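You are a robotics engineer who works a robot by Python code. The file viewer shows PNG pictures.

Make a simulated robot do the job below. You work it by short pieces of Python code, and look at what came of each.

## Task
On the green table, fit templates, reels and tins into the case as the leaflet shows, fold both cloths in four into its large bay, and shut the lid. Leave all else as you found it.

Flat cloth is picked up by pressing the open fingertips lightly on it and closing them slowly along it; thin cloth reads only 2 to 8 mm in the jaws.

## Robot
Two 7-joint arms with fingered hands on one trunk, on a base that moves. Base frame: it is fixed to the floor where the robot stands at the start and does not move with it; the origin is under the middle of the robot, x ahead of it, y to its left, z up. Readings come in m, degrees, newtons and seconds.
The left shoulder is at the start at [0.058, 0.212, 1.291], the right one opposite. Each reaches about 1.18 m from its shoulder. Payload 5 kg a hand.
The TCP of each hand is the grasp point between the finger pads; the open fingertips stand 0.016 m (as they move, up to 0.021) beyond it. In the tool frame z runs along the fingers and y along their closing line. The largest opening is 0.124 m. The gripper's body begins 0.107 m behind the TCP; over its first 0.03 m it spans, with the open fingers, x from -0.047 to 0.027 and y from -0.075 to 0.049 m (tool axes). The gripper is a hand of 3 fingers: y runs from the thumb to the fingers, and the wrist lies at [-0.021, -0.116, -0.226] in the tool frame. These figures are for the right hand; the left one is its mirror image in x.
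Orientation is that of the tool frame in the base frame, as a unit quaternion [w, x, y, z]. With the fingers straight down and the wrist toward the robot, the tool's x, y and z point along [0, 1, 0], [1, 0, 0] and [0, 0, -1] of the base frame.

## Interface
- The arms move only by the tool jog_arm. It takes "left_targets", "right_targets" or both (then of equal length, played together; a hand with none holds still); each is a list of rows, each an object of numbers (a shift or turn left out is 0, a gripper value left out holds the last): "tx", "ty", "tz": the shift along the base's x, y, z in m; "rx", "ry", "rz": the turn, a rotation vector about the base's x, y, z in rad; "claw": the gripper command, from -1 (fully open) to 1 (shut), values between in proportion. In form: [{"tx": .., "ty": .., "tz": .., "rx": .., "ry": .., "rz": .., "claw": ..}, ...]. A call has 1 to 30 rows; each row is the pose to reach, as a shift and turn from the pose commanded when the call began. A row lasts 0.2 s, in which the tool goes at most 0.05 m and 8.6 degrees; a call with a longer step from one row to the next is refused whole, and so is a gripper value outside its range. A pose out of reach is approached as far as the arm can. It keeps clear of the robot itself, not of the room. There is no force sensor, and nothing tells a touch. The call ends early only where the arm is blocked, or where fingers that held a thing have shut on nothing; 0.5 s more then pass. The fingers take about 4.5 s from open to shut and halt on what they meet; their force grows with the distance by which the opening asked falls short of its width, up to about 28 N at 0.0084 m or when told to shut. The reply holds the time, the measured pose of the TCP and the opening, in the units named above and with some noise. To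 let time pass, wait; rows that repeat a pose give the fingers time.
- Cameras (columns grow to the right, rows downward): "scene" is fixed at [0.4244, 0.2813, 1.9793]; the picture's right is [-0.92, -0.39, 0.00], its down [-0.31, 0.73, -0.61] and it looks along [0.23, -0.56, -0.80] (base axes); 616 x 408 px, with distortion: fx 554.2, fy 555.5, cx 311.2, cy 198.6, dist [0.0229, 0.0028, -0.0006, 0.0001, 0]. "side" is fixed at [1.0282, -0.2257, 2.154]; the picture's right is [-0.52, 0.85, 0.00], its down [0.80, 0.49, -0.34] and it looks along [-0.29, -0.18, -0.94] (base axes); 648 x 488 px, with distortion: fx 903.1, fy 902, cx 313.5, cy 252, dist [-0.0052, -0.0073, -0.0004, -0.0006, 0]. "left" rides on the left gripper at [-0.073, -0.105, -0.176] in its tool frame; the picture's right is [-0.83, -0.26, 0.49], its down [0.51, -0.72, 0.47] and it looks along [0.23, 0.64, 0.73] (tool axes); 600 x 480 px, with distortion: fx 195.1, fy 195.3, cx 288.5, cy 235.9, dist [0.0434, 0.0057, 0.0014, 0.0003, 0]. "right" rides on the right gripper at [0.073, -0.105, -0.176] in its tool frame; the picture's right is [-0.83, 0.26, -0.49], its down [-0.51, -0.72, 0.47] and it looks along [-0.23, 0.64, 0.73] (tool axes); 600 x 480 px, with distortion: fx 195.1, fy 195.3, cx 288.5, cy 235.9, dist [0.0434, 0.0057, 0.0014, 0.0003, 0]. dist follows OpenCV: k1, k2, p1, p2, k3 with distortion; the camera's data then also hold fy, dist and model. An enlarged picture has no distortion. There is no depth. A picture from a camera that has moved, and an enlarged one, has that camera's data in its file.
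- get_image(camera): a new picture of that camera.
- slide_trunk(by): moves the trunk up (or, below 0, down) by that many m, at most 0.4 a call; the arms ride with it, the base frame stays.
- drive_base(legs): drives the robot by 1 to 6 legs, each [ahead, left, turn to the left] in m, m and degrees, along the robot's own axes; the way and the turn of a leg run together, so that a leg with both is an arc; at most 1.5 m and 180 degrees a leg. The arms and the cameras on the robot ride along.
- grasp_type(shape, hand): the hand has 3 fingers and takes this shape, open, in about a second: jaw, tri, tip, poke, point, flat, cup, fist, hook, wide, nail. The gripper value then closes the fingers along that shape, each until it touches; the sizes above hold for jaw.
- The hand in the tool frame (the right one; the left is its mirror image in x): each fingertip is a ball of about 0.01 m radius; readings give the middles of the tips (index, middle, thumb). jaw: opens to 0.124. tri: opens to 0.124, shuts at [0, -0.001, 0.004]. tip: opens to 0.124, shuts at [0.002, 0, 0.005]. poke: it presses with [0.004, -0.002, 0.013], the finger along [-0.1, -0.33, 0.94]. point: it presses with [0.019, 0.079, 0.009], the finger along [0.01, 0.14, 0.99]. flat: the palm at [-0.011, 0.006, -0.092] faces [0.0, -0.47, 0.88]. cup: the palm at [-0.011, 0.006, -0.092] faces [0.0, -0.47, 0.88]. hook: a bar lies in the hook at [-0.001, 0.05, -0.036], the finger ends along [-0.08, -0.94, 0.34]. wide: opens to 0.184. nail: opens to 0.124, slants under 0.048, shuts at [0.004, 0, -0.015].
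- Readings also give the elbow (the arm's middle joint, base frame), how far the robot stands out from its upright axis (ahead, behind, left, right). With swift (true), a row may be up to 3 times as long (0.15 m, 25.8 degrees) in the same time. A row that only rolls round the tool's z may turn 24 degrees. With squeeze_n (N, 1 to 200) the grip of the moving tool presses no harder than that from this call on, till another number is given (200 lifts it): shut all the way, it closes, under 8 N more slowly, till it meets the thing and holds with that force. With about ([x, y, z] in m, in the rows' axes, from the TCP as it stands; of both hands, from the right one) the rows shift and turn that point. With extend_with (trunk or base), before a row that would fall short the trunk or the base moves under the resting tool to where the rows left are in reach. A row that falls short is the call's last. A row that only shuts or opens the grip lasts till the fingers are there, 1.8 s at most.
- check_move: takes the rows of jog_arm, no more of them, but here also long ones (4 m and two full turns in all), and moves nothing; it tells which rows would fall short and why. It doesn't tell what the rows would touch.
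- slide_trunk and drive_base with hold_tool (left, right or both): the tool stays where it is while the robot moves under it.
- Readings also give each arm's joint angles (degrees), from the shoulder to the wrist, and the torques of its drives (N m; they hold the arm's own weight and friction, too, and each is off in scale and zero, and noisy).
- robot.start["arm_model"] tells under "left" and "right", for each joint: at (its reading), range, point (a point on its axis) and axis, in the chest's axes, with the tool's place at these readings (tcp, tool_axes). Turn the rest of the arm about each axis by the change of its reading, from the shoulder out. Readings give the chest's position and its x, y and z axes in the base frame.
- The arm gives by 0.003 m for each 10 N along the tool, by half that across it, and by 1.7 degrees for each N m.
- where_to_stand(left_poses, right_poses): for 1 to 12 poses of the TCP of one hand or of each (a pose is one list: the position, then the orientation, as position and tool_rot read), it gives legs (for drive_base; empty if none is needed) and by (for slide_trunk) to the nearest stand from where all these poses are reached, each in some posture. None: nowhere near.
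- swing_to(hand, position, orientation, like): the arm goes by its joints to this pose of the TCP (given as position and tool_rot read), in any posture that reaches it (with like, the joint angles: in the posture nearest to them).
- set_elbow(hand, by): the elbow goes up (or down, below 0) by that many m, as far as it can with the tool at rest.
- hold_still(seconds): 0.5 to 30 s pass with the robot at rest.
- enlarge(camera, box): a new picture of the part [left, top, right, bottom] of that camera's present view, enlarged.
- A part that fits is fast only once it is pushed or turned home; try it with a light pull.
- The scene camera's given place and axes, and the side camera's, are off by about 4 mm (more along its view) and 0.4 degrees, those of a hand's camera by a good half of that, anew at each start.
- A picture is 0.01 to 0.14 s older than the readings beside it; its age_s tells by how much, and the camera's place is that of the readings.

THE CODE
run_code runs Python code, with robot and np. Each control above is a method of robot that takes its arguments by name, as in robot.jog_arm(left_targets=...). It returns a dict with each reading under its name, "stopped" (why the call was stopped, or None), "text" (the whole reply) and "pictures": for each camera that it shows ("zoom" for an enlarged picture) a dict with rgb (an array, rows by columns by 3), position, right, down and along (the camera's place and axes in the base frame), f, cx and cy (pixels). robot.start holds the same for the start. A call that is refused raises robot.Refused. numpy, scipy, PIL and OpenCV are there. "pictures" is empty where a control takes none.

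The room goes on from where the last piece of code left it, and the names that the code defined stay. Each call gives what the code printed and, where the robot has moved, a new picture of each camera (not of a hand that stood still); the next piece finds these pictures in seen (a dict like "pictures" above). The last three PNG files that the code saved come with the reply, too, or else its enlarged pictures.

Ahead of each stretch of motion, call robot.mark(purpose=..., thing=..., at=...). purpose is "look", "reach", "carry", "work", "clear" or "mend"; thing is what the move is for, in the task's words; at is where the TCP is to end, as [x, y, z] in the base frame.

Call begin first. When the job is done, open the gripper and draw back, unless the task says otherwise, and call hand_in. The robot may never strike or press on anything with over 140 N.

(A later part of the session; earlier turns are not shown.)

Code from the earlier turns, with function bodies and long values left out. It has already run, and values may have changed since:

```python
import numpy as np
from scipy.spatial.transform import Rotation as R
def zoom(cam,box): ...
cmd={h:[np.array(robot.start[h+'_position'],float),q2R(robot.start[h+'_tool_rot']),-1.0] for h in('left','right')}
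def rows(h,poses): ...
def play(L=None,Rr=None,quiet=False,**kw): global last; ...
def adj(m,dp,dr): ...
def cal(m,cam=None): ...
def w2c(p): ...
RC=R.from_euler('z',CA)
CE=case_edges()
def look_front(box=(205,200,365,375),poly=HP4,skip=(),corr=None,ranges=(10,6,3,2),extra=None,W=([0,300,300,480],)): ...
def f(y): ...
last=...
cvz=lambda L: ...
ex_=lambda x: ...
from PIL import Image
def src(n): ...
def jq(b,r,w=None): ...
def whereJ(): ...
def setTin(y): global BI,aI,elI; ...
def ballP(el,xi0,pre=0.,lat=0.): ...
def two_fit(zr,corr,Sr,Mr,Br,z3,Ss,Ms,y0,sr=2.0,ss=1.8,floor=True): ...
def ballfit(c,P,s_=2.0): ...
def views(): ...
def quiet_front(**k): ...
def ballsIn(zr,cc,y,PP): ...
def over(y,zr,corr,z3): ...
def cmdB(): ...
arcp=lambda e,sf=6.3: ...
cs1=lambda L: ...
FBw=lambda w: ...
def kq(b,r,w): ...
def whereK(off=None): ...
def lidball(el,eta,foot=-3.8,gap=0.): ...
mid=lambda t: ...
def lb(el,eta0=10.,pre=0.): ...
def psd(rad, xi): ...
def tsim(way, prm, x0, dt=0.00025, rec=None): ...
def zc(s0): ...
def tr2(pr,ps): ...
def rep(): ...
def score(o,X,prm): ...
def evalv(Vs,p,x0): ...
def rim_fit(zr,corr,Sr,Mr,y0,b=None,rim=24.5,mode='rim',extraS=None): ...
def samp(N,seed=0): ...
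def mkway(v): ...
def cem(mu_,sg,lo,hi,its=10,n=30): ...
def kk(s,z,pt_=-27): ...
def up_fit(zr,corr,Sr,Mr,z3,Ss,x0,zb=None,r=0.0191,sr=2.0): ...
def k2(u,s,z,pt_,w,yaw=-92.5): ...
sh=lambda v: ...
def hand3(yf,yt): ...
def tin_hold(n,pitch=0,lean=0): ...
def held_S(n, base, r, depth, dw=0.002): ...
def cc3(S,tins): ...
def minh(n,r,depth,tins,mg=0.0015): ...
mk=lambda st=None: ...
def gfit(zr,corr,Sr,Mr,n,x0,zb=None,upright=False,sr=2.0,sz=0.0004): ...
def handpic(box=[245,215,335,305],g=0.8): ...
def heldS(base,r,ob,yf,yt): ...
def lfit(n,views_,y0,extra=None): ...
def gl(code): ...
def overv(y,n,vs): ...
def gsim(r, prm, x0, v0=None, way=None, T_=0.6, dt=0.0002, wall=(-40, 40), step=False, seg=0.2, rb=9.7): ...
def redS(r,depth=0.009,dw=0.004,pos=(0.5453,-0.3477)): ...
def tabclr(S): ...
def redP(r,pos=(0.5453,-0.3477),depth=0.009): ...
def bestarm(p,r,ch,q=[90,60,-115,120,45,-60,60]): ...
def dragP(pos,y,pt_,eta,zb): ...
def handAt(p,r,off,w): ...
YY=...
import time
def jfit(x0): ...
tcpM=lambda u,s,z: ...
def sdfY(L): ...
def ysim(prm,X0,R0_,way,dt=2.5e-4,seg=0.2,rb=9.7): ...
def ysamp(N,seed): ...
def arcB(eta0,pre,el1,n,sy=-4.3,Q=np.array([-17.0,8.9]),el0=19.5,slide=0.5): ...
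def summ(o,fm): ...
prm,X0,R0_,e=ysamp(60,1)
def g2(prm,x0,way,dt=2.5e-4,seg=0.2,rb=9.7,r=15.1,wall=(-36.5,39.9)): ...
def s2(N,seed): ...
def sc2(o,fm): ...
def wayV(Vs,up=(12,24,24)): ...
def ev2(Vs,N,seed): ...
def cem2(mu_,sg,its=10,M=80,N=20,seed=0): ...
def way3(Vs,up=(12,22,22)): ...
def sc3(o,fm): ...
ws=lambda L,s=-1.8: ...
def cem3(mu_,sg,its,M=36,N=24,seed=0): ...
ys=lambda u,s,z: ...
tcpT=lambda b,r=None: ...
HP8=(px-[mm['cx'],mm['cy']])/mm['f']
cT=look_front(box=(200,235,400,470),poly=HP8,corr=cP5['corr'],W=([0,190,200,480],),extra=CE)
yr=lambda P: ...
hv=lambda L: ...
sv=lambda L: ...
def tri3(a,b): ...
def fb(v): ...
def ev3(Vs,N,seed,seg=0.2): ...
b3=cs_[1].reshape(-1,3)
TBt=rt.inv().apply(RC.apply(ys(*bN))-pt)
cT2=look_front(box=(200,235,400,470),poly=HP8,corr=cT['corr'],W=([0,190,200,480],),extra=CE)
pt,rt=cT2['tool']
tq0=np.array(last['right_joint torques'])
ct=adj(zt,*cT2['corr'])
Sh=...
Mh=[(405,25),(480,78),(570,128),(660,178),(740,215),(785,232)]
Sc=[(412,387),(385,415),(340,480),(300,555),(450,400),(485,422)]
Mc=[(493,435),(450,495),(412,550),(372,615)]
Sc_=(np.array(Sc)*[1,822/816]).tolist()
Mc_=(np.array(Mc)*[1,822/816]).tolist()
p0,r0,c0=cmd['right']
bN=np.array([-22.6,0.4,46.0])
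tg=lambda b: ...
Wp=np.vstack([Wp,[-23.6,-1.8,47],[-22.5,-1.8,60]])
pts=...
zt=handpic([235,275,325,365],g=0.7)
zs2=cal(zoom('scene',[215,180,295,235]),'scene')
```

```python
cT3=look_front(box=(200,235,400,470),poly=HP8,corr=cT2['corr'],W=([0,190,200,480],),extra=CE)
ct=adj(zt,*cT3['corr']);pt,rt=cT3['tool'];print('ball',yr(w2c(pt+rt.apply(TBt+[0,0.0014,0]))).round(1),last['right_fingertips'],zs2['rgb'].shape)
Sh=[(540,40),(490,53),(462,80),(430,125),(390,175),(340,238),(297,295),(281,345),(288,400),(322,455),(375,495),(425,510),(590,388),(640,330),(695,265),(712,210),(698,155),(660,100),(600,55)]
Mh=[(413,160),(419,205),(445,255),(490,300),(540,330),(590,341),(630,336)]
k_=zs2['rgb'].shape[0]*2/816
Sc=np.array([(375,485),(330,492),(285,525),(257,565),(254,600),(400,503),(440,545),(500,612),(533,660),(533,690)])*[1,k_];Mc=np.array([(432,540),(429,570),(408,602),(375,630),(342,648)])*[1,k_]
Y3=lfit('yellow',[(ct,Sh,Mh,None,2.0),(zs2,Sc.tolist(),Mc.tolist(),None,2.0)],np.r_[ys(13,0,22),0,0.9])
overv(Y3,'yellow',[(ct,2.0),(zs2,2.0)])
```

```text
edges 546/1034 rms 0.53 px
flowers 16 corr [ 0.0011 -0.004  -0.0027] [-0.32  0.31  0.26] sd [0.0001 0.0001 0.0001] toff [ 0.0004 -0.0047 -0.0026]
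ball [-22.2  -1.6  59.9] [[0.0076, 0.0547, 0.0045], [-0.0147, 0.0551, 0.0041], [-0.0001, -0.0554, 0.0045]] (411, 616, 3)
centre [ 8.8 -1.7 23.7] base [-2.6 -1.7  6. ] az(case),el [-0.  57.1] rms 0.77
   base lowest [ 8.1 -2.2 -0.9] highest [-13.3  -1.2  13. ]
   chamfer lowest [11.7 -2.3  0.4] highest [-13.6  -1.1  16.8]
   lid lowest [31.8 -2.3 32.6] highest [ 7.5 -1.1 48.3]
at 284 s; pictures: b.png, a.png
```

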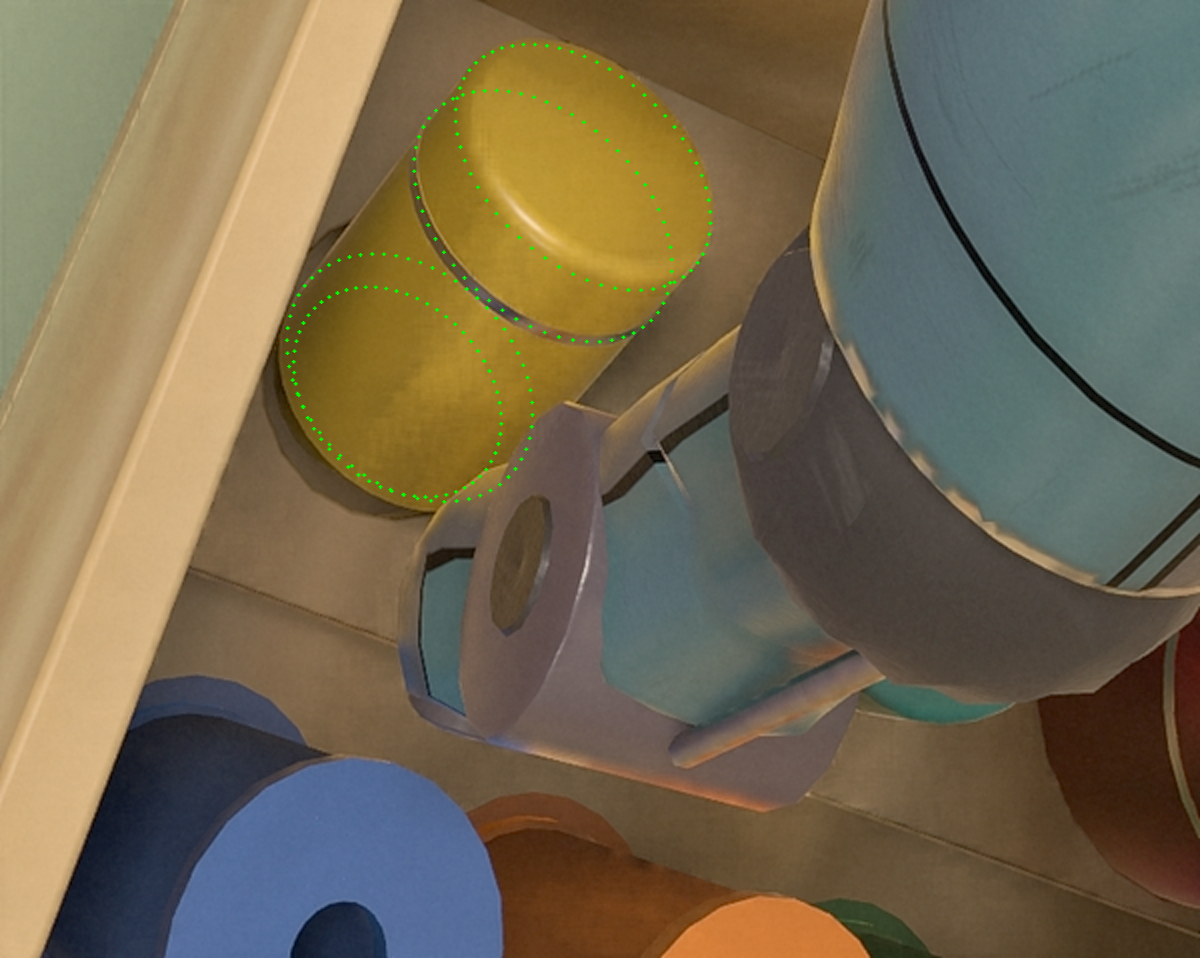

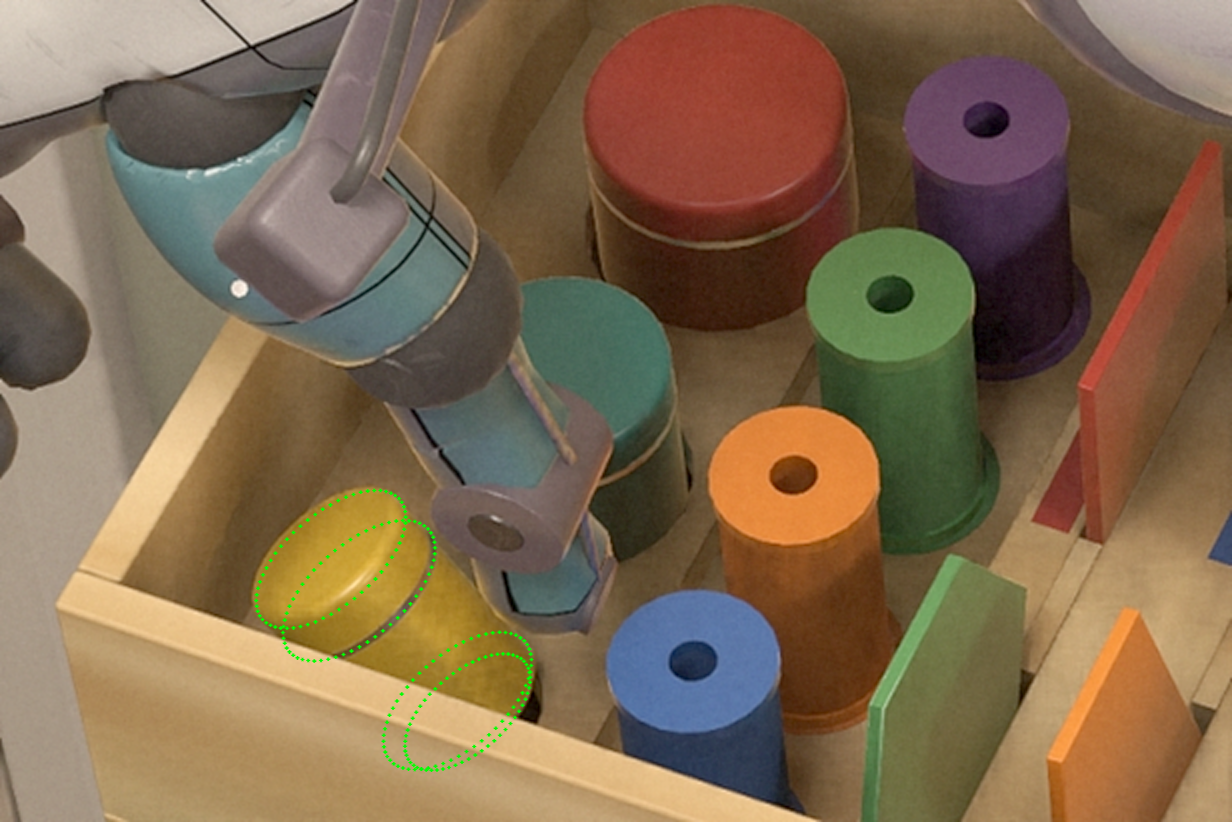

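```python
def st2(N,seed):
    g=np.random.default_rng(seed);u=g.uniform;Cc=np.zeros((N,3,3));Cc[:,0,0]=u(0.3,1.2,N);Cc[:,1,1]=u(0.3,0.8,N);Cc[:,2,2]=u(0.35,0.7,N)
    prm=dict(m=u(0.015,0.04,N),hw=u(16.2,17.6,N),muw=u(0.2,0.7,N),KB=np.linalg.inv(Cc),cd=0.012,tor=u(0,1.5,N)*(u(0,1,N)>0.4),rb=u(10.2,11.5,N));prm['muf']=np.maximum(u(0.25,1.1,N),0.0)
    el=np.radians(u(53.5,57.5,N));f=prm['hw']-(2.3+8.9*np.cos(el))/np.sin(el)
    X0=np.c_[f+21*np.cos(el)-12.8*np.sin(el),-1.7+g.normal(0,0.3,N),21*np.sin(el)+12.8*np.cos(el)+0.02];az=np.radians(g.normal(0,2,N));ax=np.c_[np.cos(az)*np.cos(el),np.sin(az)*np.cos(el),np.sin(el)]
    rv=np.cross([0,0,1],ax);rv*=(np.arccos(ax[:,2])/np.linalg.norm(rv,axis=1))[:,None];e=g.normal(0,1,(N,3))*[0.9,0.8,0.9];e[:,0]+=X0[:,0]-8.5
    return prm,X0,R.from_rotvec(rv).as_matrix(),e
def ev2(Vs,N,seed):
    prm,X0,R0_,e=st2(N,seed);x0=np.c_[X0[:,0],X0[:,2],np.arccos(R0_[:,2,2])];e=e[:,[0,2]]
    M=len(Vs);P={k:(np.concatenate([v]*M) if isinstance(v,np.ndarray) else v) for k,v in prm.items()};W=wayV(Vs,(10,22,22));W[...,0]=np.clip(W[...,0],-23.8,26)
    way=(W[:,None]+e[None,:,None]).reshape(M*N,-1,2).transpose(1,0,2).copy();o,fm=g2(P,np.concatenate([x0]*M),way,rb=P['rb']);return [a.reshape(M,N) for a in sc2(o,fm)],o.reshape(len(o),M,N,-1),fm.reshape(M,N)
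def sc2(o,fm):
    f=o[-1];up=(np.abs(f[:,2]-90)<2)&(f[:,1]<1.5);rim=(f[:,2]>59)&(f[:,2]<88)&(f[:,1]<9);same=(f[:,2]>45)&(f[:,2]<=59);top=(np.abs(f[:,2]-90)<2)&~up
    return up*1.0+rim*0.5-0.7*(~up&~rim&~same)-0.03*np.maximum(fm-6,0),up,rim,same
cands=np.array([[(21,58),(17,57),(13,56.5),(10,57),(9,60),(9,62)],[(21,58),(17,57),(12,56),(7,56),(3,57),(2,60)],
 [(-23.8,40),(-23.8,30),(-22.5,24),(-20,20),(-23.8,20),(-23.8,30)],[(-20,40),(-20,32),(-20,25),(-21,20),(-23.8,20),(-23.8,30)],[(-15,45),(-15,37),(-15,30),(-17,24),(-23.8,24),(-23.8,34)]],float).reshape(5,-1)
(sc,up,rim,same),o,fm=ev2(cands,200,3)
for i in range(5): print(sc[i].mean().round(2),up[i].mean(),rim[i].mean(),same[i].mean(),np.percentile(fm[i],[50,95]).round(1),np.percentile(o[:,i,:,2],50,axis=1).round(0))
print(st2(200,1)[1].mean(0))
```

```text
0.71 0.43 0.565 0.005 [0.6 1.6] [57. 61. 66. 76. 77. 77. 77. 77.]
0.64 0.33 0.645 0.01 [1.2 2.5] [57. 63. 69. 76. 76. 76. 76. 76.]
0.87 0.745 0.255 0.0 [4.2 7.1] [55. 58. 65. 70. 79. 82. 90. 90.]
0.99 0.99 0.01 0.0 [2.6 5.2] [55. 64. 76. 81. 84. 86. 90. 90.]
0.96 0.99 0.01 0.0 [ 6.4 10.3] [56. 61. 77. 88. 86. 88. 90. 90.]
[ 9.3591 -1.7041 24.5684]
at 284 s; pictures: none, as the robot has not moved
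```

```python
t0=time.time()
mN,sN=cem2([(21,58),(16,57),(11,56.5),(6,56.5),(-3,57.5),(-13,57),(-12,55),(-6,54.5)],1.8,its=7,M=70,N=30)
print(time.time()-t0)
(sc,up,rim,same),o,fm=ev2(mN[None],200,3);print(np.percentile(o[:,0,:,2],[5,25,50,75,95],axis=1).round(0));print(np.percentile(o[:,0,:,3],[50,95],axis=1).round(1))
```

```text
0 0.66 0.87 | 1 0.66 0.77 | 2 0.76 0.86 | 3 0.78 0.82 | 4 0.81 0.88 | 5 0.8 0.9 | 6 0.8 0.9 | 
 [[23.7, 58.3], [17.2, 55.7], [10.3, 55.7], [5.4, 60.7], [-0.1, 62.3], [-10.7, 55.8], [-11.3, 53.5], [-3.4, 57.1]] score 0.82 up 0.77 rim 0.17 same 0.05 F [ 2.4 11. ]
64.17492580413818
[[55. 63. 69. 69. 69. 68. 60. 57. 54. 54.]
 [56. 65. 72. 72. 78. 78. 69. 90. 90. 90.]
 [58. 66. 76. 76. 82. 82. 75. 90. 90. 90.]
 [58. 70. 90. 90. 90. 90. 90. 90. 90. 90.]
 [62. 90. 90. 90. 90. 90. 90. 90. 90. 90.]]
[[0.5 0.6 0.  0.  0.1 1.4 0.  0.  0.  0. ]
 [1.7 1.9 0.  0.  7.1 9.6 3.3 0.  0.  0. ]]
at 284 s; pictures: none, as the robot has not moved
```

```python
p0,r0,c0=cmd['right'];bN=np.array([-22.5,-1.5,59.9]);tg=lambda b:sh(np.array(b)-bN)
pts=[(-16,-1.5,64),(-4,-1.5,67),(9,-1.5,67),(18,-1.5,64.5),(21.5,-1.5,60.5),(20,-1.5,57.8),(17,-1.5,56.5),(13.5,-1.5,56),(10.5,-1.5,56.2),(8,-1.5,58),(6,-1.5,62)]
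RR=[[tg(b),r0,c0] for b in pts];ck=robot.check_move(right_targets=rows('right',RR));print(ck['text'][:200])
if 'every row is in reach' in ck['text']:
    robot.mark(purpose='mend',thing='yellow tin',at=[float(x) for x in tg(pts[8])])
    res=play(None,RR)
    zoom('right',[245,215,335,305])
    zt=handpic([235,300,325,390],g=0.7);zs2=cal(zoom('scene',[215,180,295,235]),'scene')
    Image.fromarray((255*(zs2['rgb']/255.)**0.7).astype(np.uint8)).resize((1232,822),Image.BICUBIC).save('a.png')
```

```text
every row is in reach
right fingertips at the last pose, as now bent (base frame): [[1.0, -0.383, 0.852], [1.0, -0.406, 0.852], [0.891, -0.384, 0.87]]
right pos [ 0.947  -0.3878  0.8653] err [-0.     -0.0005 -0.0021] rot err [-0.2 -0.2 -0.1] open 0.0906 elbow [0.4649, -0.2892, 1.2568] q [83.6, 42.9, -98.8, 32.8, 105.8, -41.2, -11.0]
t 287.0 stopped None
at 287 s; pictures: scene, right, side, b.png, a.png
```

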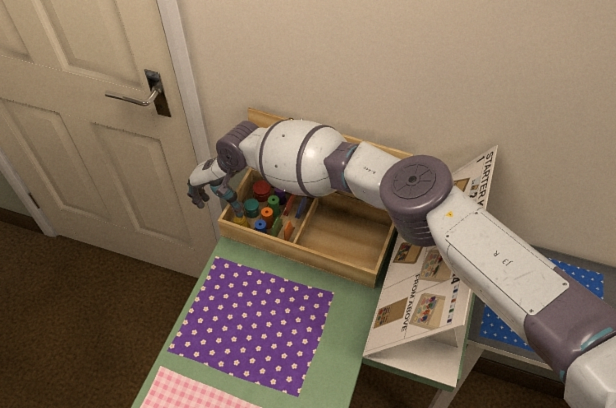

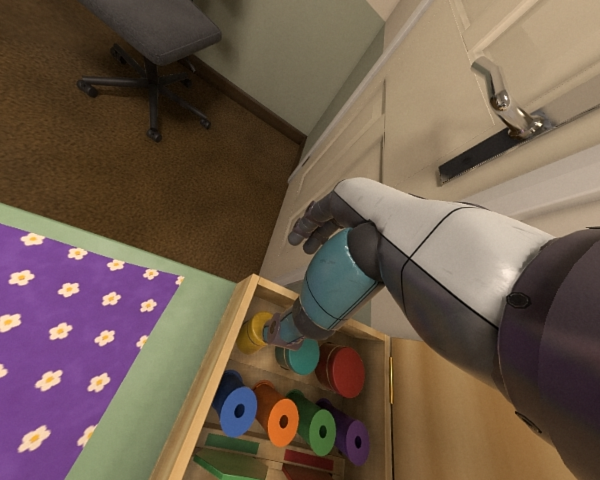

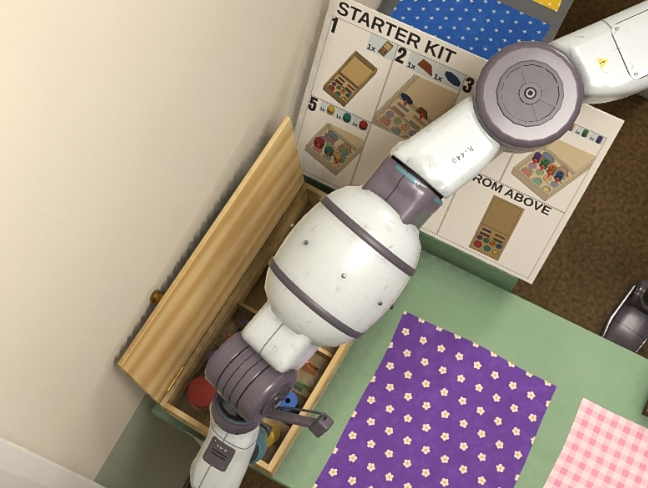

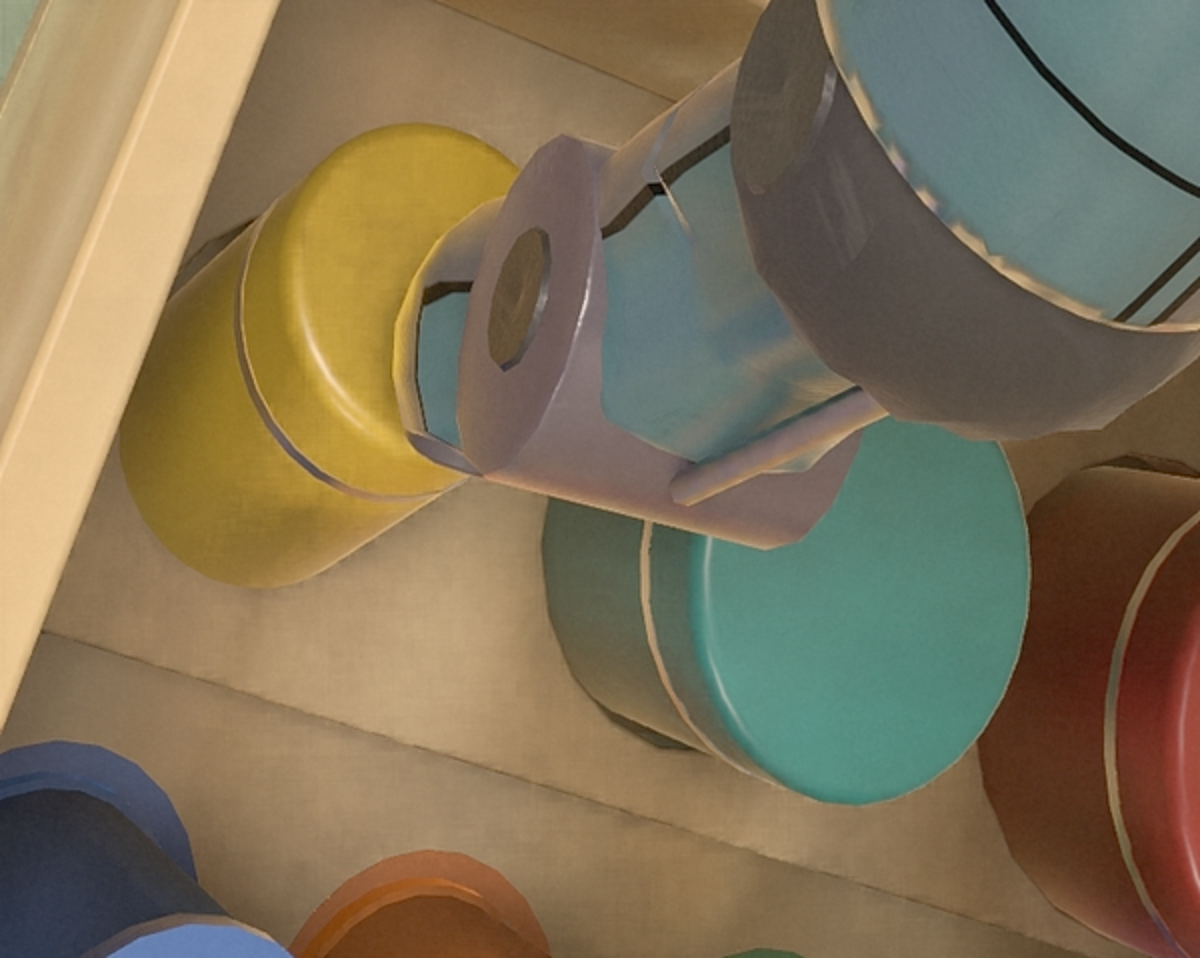

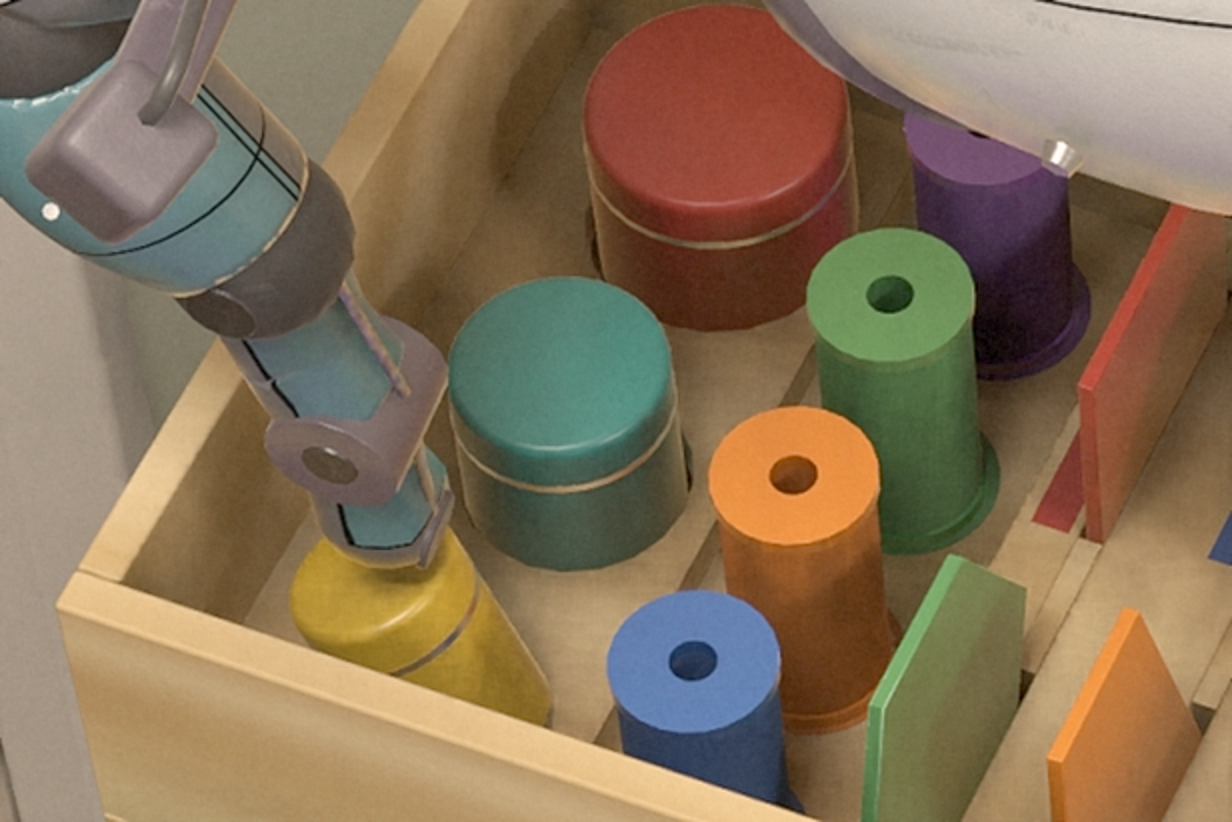

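```python
cT4=look_front(box=(200,255,400,470),poly=HP8,corr=cT3['corr'],W=([0,210,200,480],),extra=CE)
ct=adj(zt,*cT4['corr']);pt,rt=cT4['tool'];print('ball',yr(w2c(pt+rt.apply(TBt+[0,0.0014,0]))).round(1),last['right_fingertips'])
Sh=[(515,165),(470,135),(420,123),(365,133),(315,168),(272,205),(220,250),(172,298),(120,445),(130,495),(160,548),(205,578),(255,588),(305,578),(370,540),(440,497)]
Mh=[(262,225),(243,280),(241,340),(258,400),(295,455),(345,490),(395,499),(435,494)]
Sc=[(322,542),(298,572),(291,605),(300,632),(452,530),(480,575),(515,630),(548,680),(551,712)];Mc=[(478,595),(462,625),(435,652),(400,673)]
Y4=lfit('yellow',[(ct,Sh,Mh,None,2.0),(zs2,Sc,Mc,None,2.0)],np.r_[ys(3,0,24),0,1.15])
overv(Y4,'yellow',[(ct,2.0),(zs2,2.0)])
```

```text
edges 428/1006 rms 0.52 px
flowers 11 corr [ 0.0012 -0.0041 -0.0024] [-0.3   0.28  0.27] sd [0.0001 0.0001 0.0001] toff [ 0.0007 -0.0048 -0.0023]
ball [ 7.2 -2.3 62.4] [[0.0076, 0.0547, 0.0045], [-0.0147, 0.0551, 0.0041], [-0.0001, -0.0554, 0.0045]]
centre [ 2.9  0.  23.6] base [-4.7  0.2  4.1] az(case),el [-1.  68.7] rms 0.65
   base lowest [ 7.2 -0.3 -0.6] highest [-16.6   0.7   8.7]
   chamfer lowest [10.5 -0.4  1.4] highest [-17.6   0.7  12.3]
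   lid lowest [23.7 -0.7 37. ] highest [-3.3  0.5 47.5]
at 287 s; pictures: b.png, a.png
```

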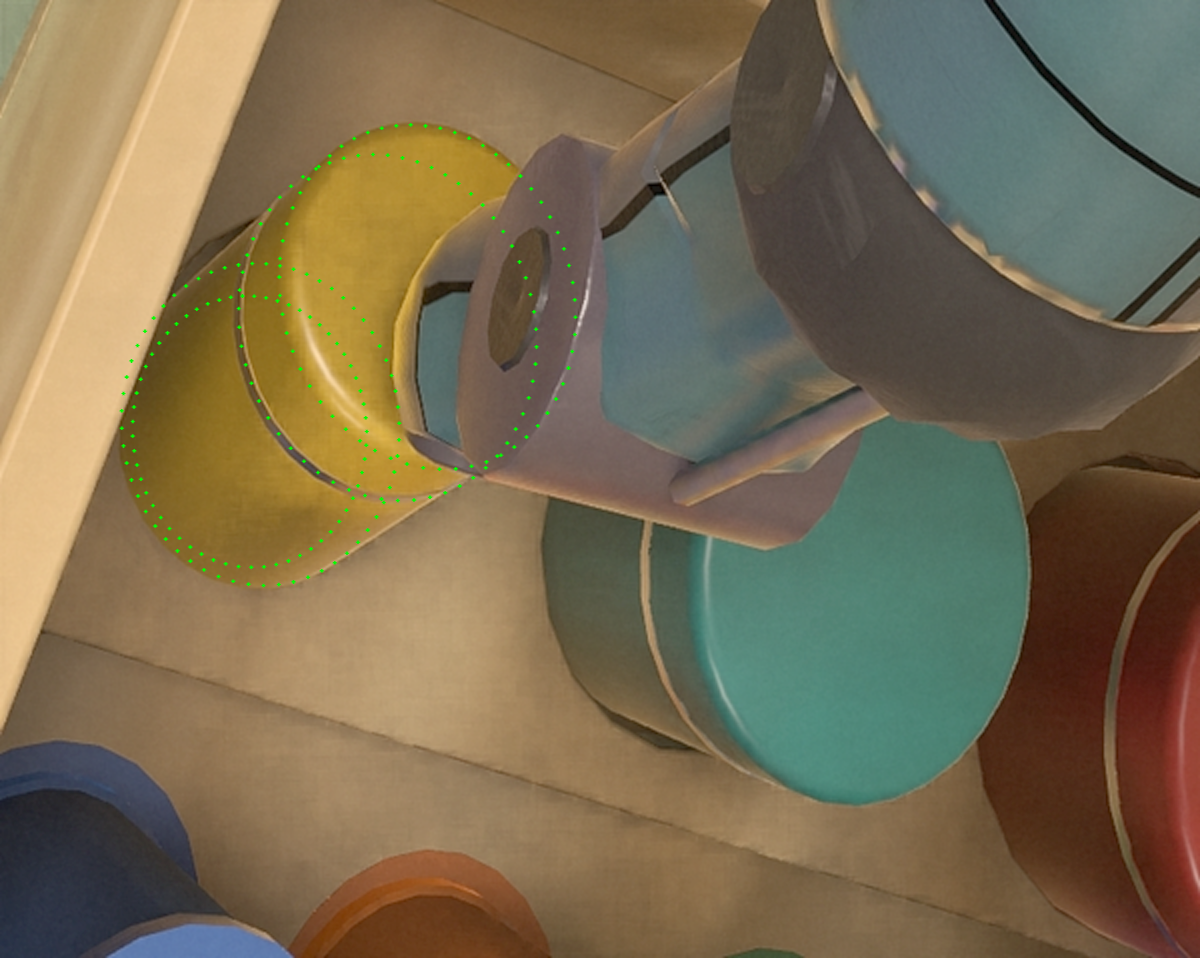

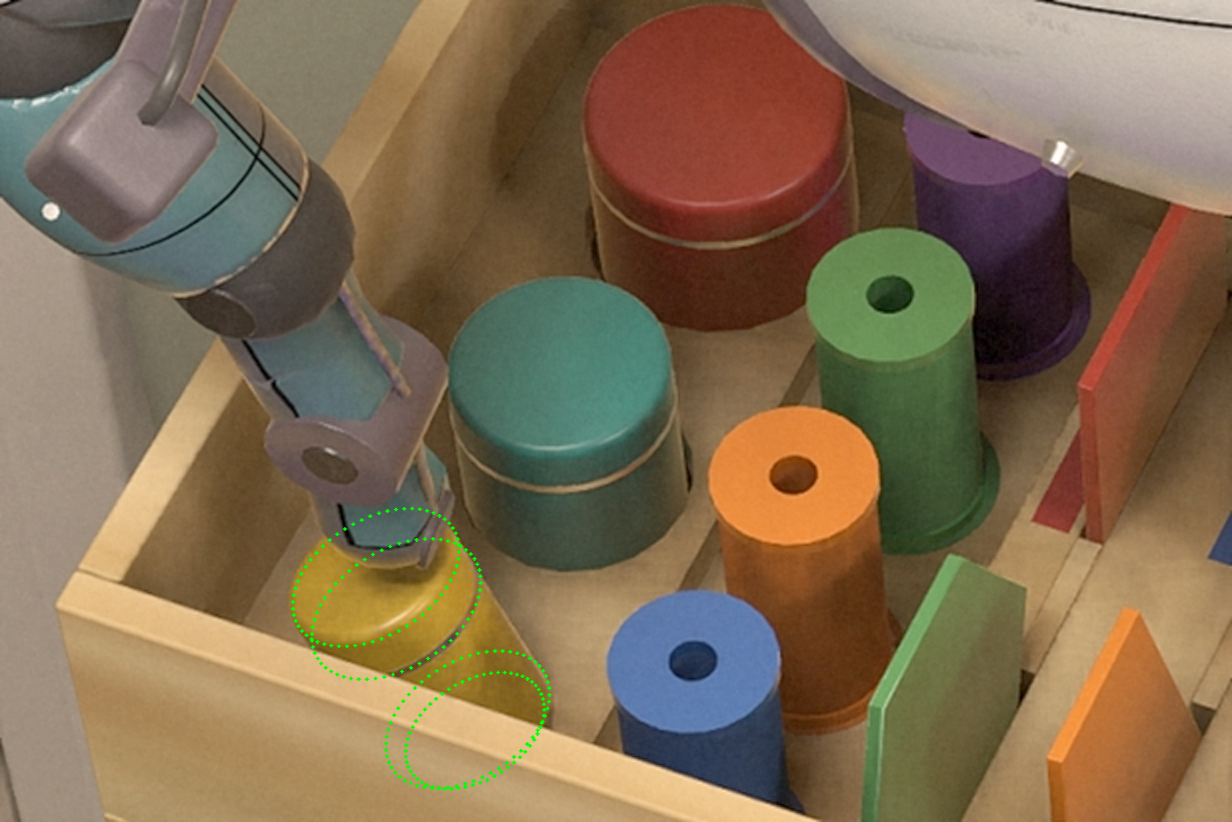

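```python
p0,r0,c0=cmd['right'];bN=np.array([6.6,-2.0,62.3]);tg=lambda b:sh(np.array(b)-bN)
pts=[(-1,-1.2,63.8),(-11,-0.5,62.5),(-19,0,55.5),(-22.7,0,45),(-23.3,0,35),(-23.3,0,29),(-23,0,25),(-22.2,0,22.5),(-21.2,0,22)]
robot.mark(purpose='mend',thing='yellow tin',at=[float(x) for x in tg(pts[-1])])
res=play(None,[[tg(b),r0,c0] for b in pts])
zoom('right',[245,215,335,305])
zt=handpic([235,265,325,355],g=0.7);zs2=cal(zoom('scene',[215,185,295,240]),'scene')
Image.fromarray((255*(zs2['rgb']/255.)**0.7).astype(np.uint8)).resize((1232,822),Image.BICUBIC).save('a.png')
print(last['right_fingertips'],np.array(last['right_joint torques'])-tq0)
```

```text
right pos [ 0.919  -0.3858  0.8255] err [-0.0002 -0.0001 -0.0016] rot err [-0.2 -0.2 -0.1] open 0.0914 elbow [0.4449, -0.3079, 1.2488] q [81.7, 45.9, -101.7, 38.8, 105.6, -36.5, -7.7]
t 289.3 stopped None
[[0.0076, 0.0547, 0.0045], [-0.0147, 0.0551, 0.0041], [-0.0005, -0.0566, 0.0043]] [-1.33 -0.08 -1.57 -0.18  0.17  0.09 -0.07]
at 289 s; pictures: scene, right, side, b.png, a.png
```

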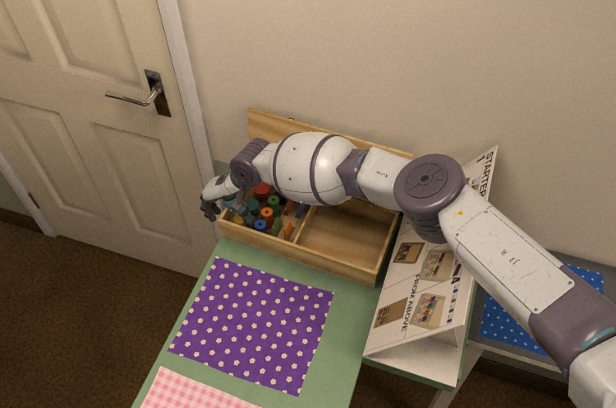

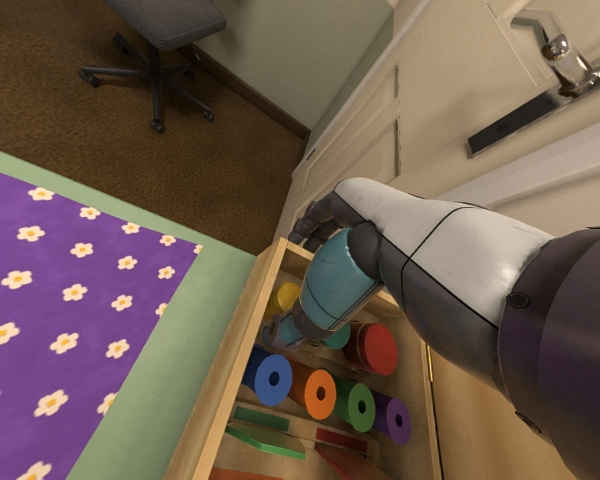

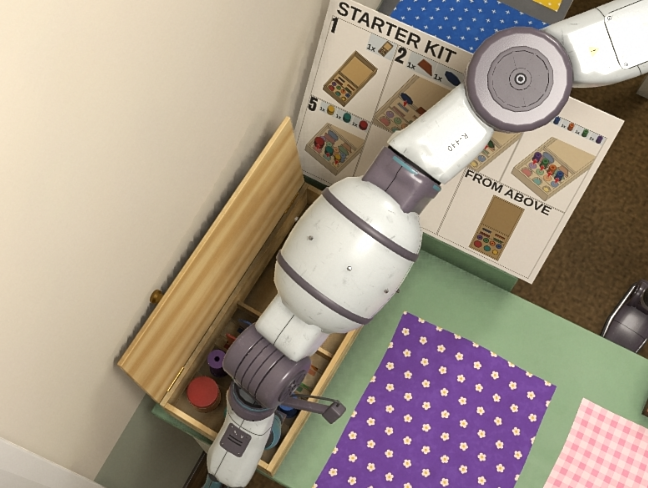

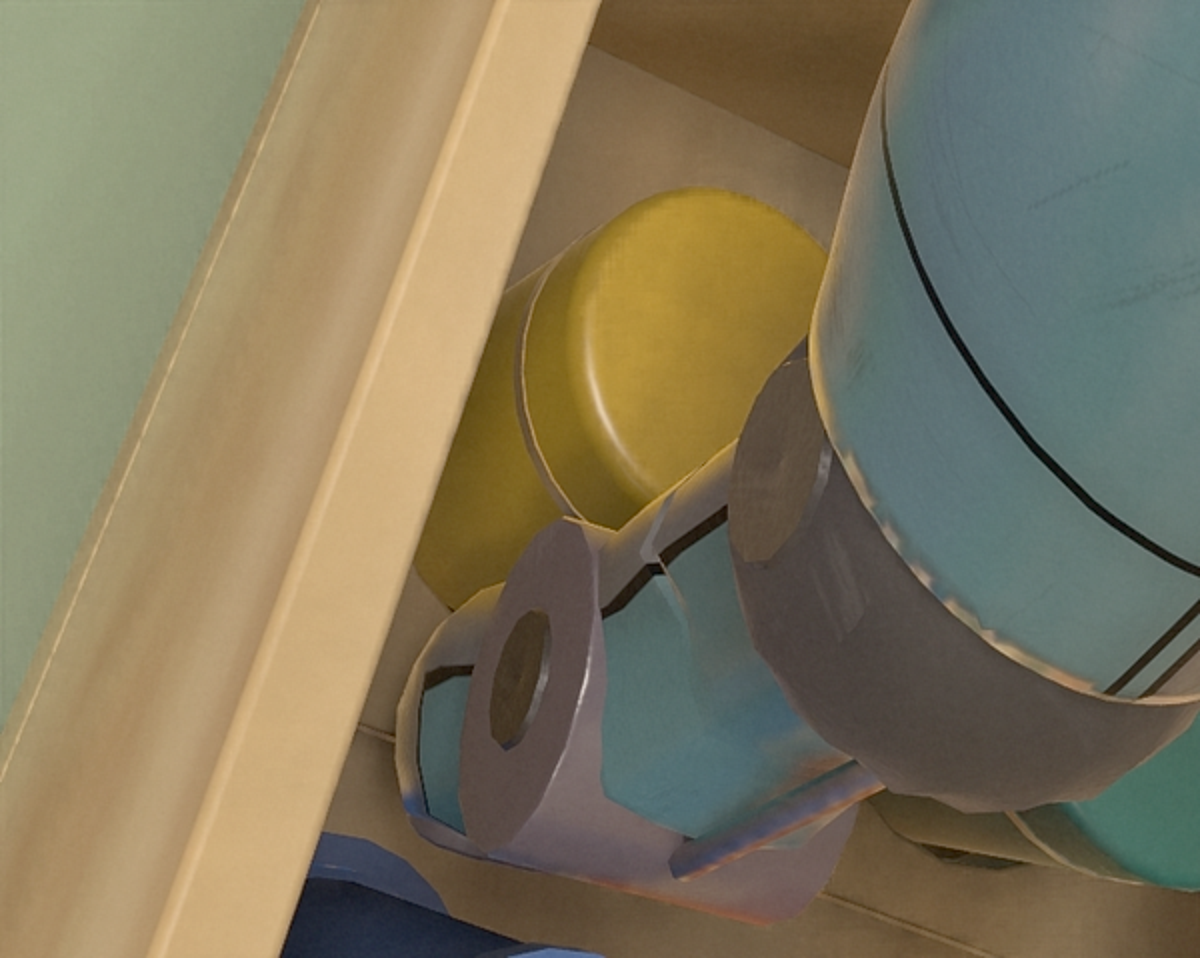

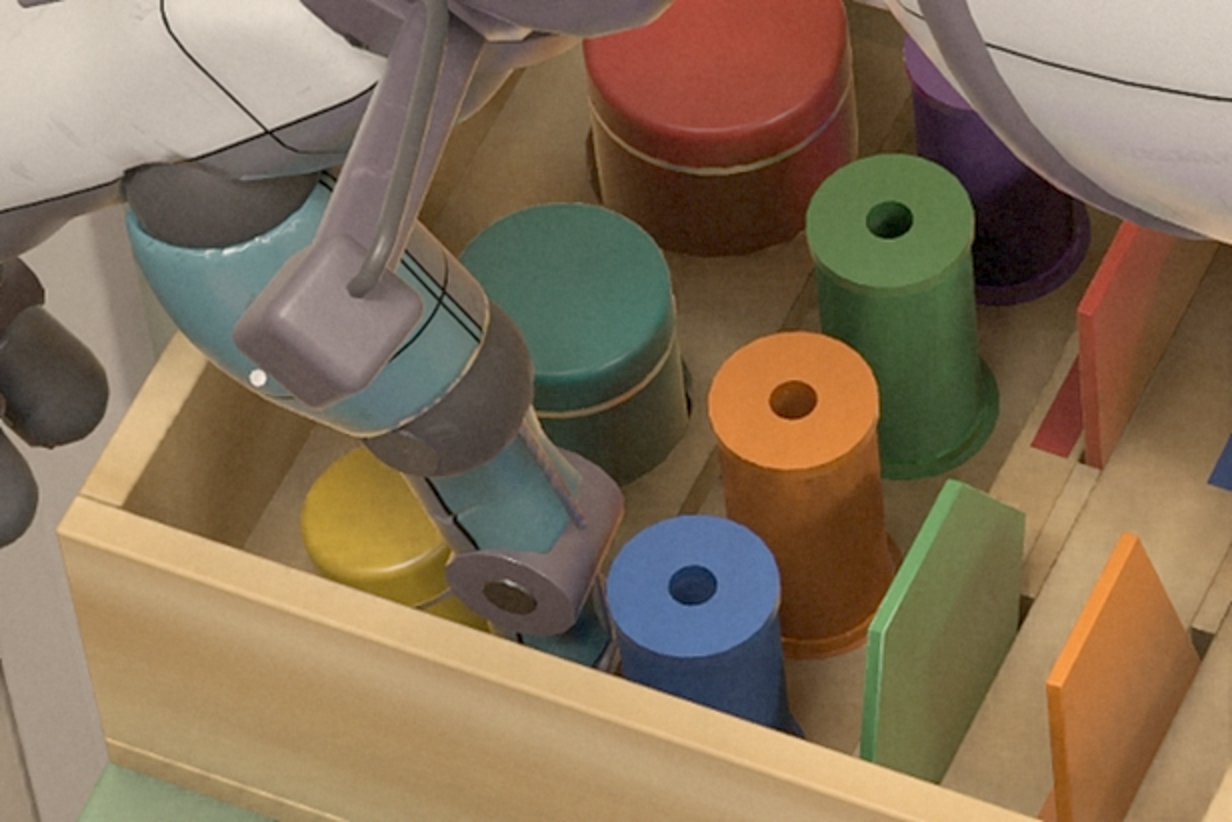

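```python
cT5=look_front(box=(200,235,400,470),poly=HP8,corr=cT4['corr'],W=([0,190,200,480],),extra=CE)
ct=adj(zt,*cT5['corr']);pt,rt=cT5['tool'];print('ball',yr(w2c(pt+rt.apply(TBt+[0,-0.0012,0]))).round(1))
Sh=[(826,252),(790,217),(740,192),(695,187),(645,202),(600,230),(555,258),(510,288)]
Mh=[(548,272),(528,315),(519,370),(524,425),(545,475),(575,515)]
Sc=[(358,450),(325,472),(305,505),(305,540),(322,570)];Mc=[(447,594),(420,606)]
Y5=lfit('yellow',[(ct,Sh,Mh,None,2.0),(zs2,Sc,Mc,None,2.0)],np.r_[ys(3,0,24),0,1.3])
overv(Y5,'yellow',[(ct,2.0),(zs2,2.0)])
```

```text
edges 388/1012 rms 0.54 px
flowers 11 corr [ 0.0009 -0.0041 -0.0026] [-0.32  0.26  0.3 ] sd [0.0001 0.0001 0.0001] toff [ 0.0005 -0.0048 -0.0025]
ball [-23.5   0.3  22.9]
centre [ 3.4  0.4 22.8] base [-0.4  0.5  2.1] az(case),el [-0.8 79.6] rms 0.69
   base lowest [12.2 -0.  -0.2] highest [-13.    1.    4.4]
   chamfer lowest [15.  -0.1  2.3] highest [-14.7   1.1   7.8]
   lid lowest [21.2 -0.2 39.8] highest [-7.3  0.9 45.1]
at 289 s; pictures: b.png, a.png
```

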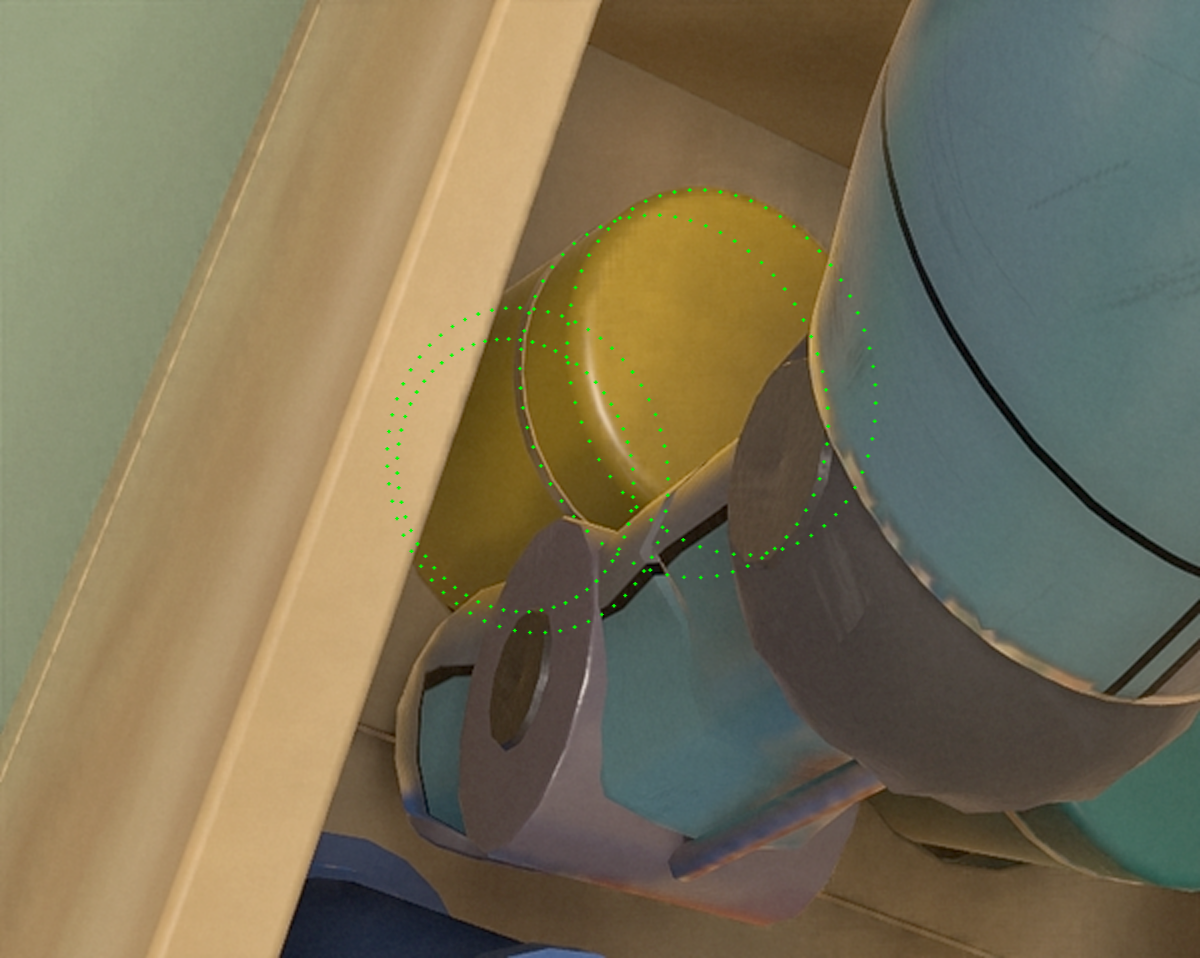

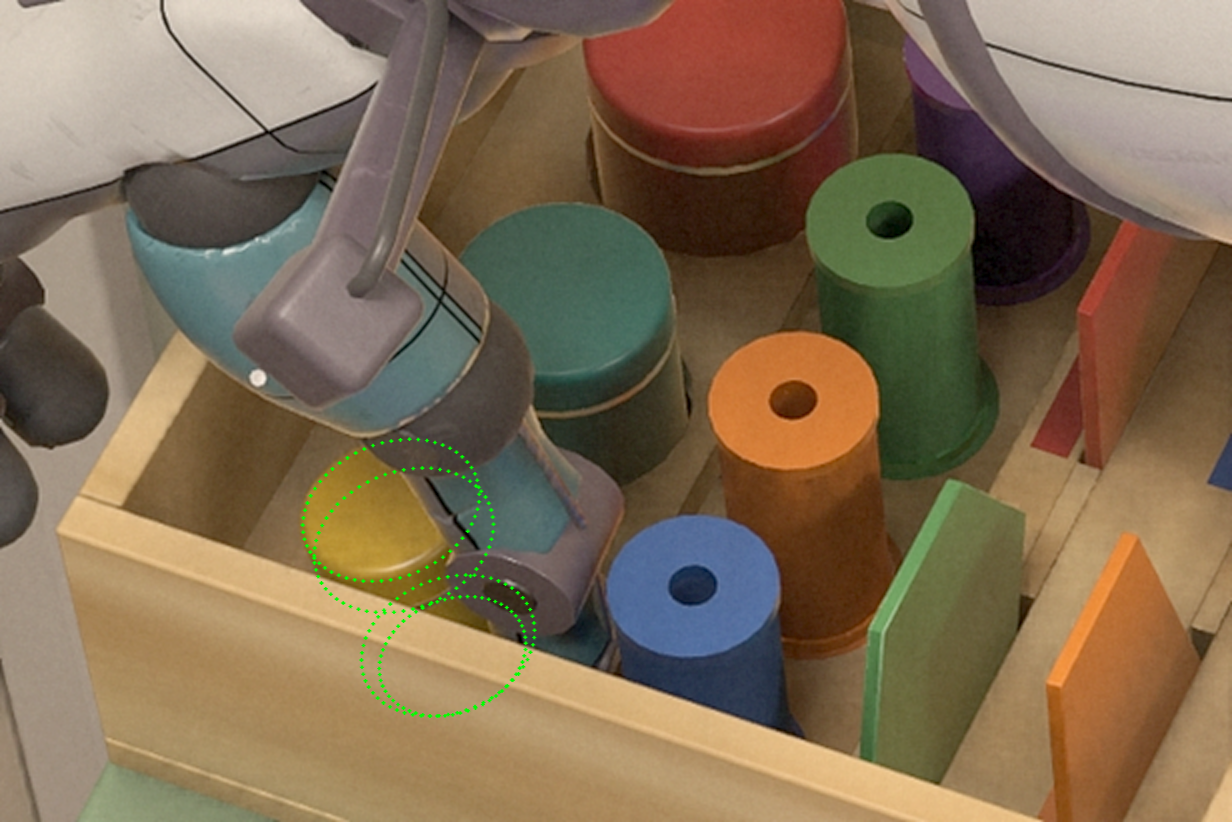

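```python
p0,r0,c0=cmd['right'];bN=np.array([-21.2,0,22.0]);tg=lambda b:sh(np.array(b)-bN)
pts=[(-22.9,-1.5,22.0),(-23.7,-6,22.0),(-24.1,-11,22.3),(-24.3,-15.5,24),(-24,-17,31),(-23.3,-17,44),(-22,-16,62),(-21,-14,78)]
robot.mark(purpose='clear',thing='yellow tin',at=[float(x) for x in tg(pts[-1])])
res=play(None,[[tg(b),r0,c0] for b in pts])
zoom('right',[245,215,335,305])
zt=handpic([215,265,375,405],g=0.7);zs2=cal(zoom('scene',[215,175,305,240]),'scene')
Image.fromarray((255*(zs2['rgb']/255.)**0.7).astype(np.uint8)).resize((1232,822),Image.BICUBIC).save('a.png')
```

```text
right pos [ 0.9202 -0.3996  0.8818] err [ 0.0006  0.0001 -0.0013] rot err [-0.3 -0.3 -0.1] open 0.0889 elbow [0.4351, -0.329, 1.2842] q [87.0, 49.4, -103.8, 43.5, 104.2, -39.4, -5.4]
t 291.5 stopped None
at 291 s; pictures: scene, right, side, b.png, a.png
```

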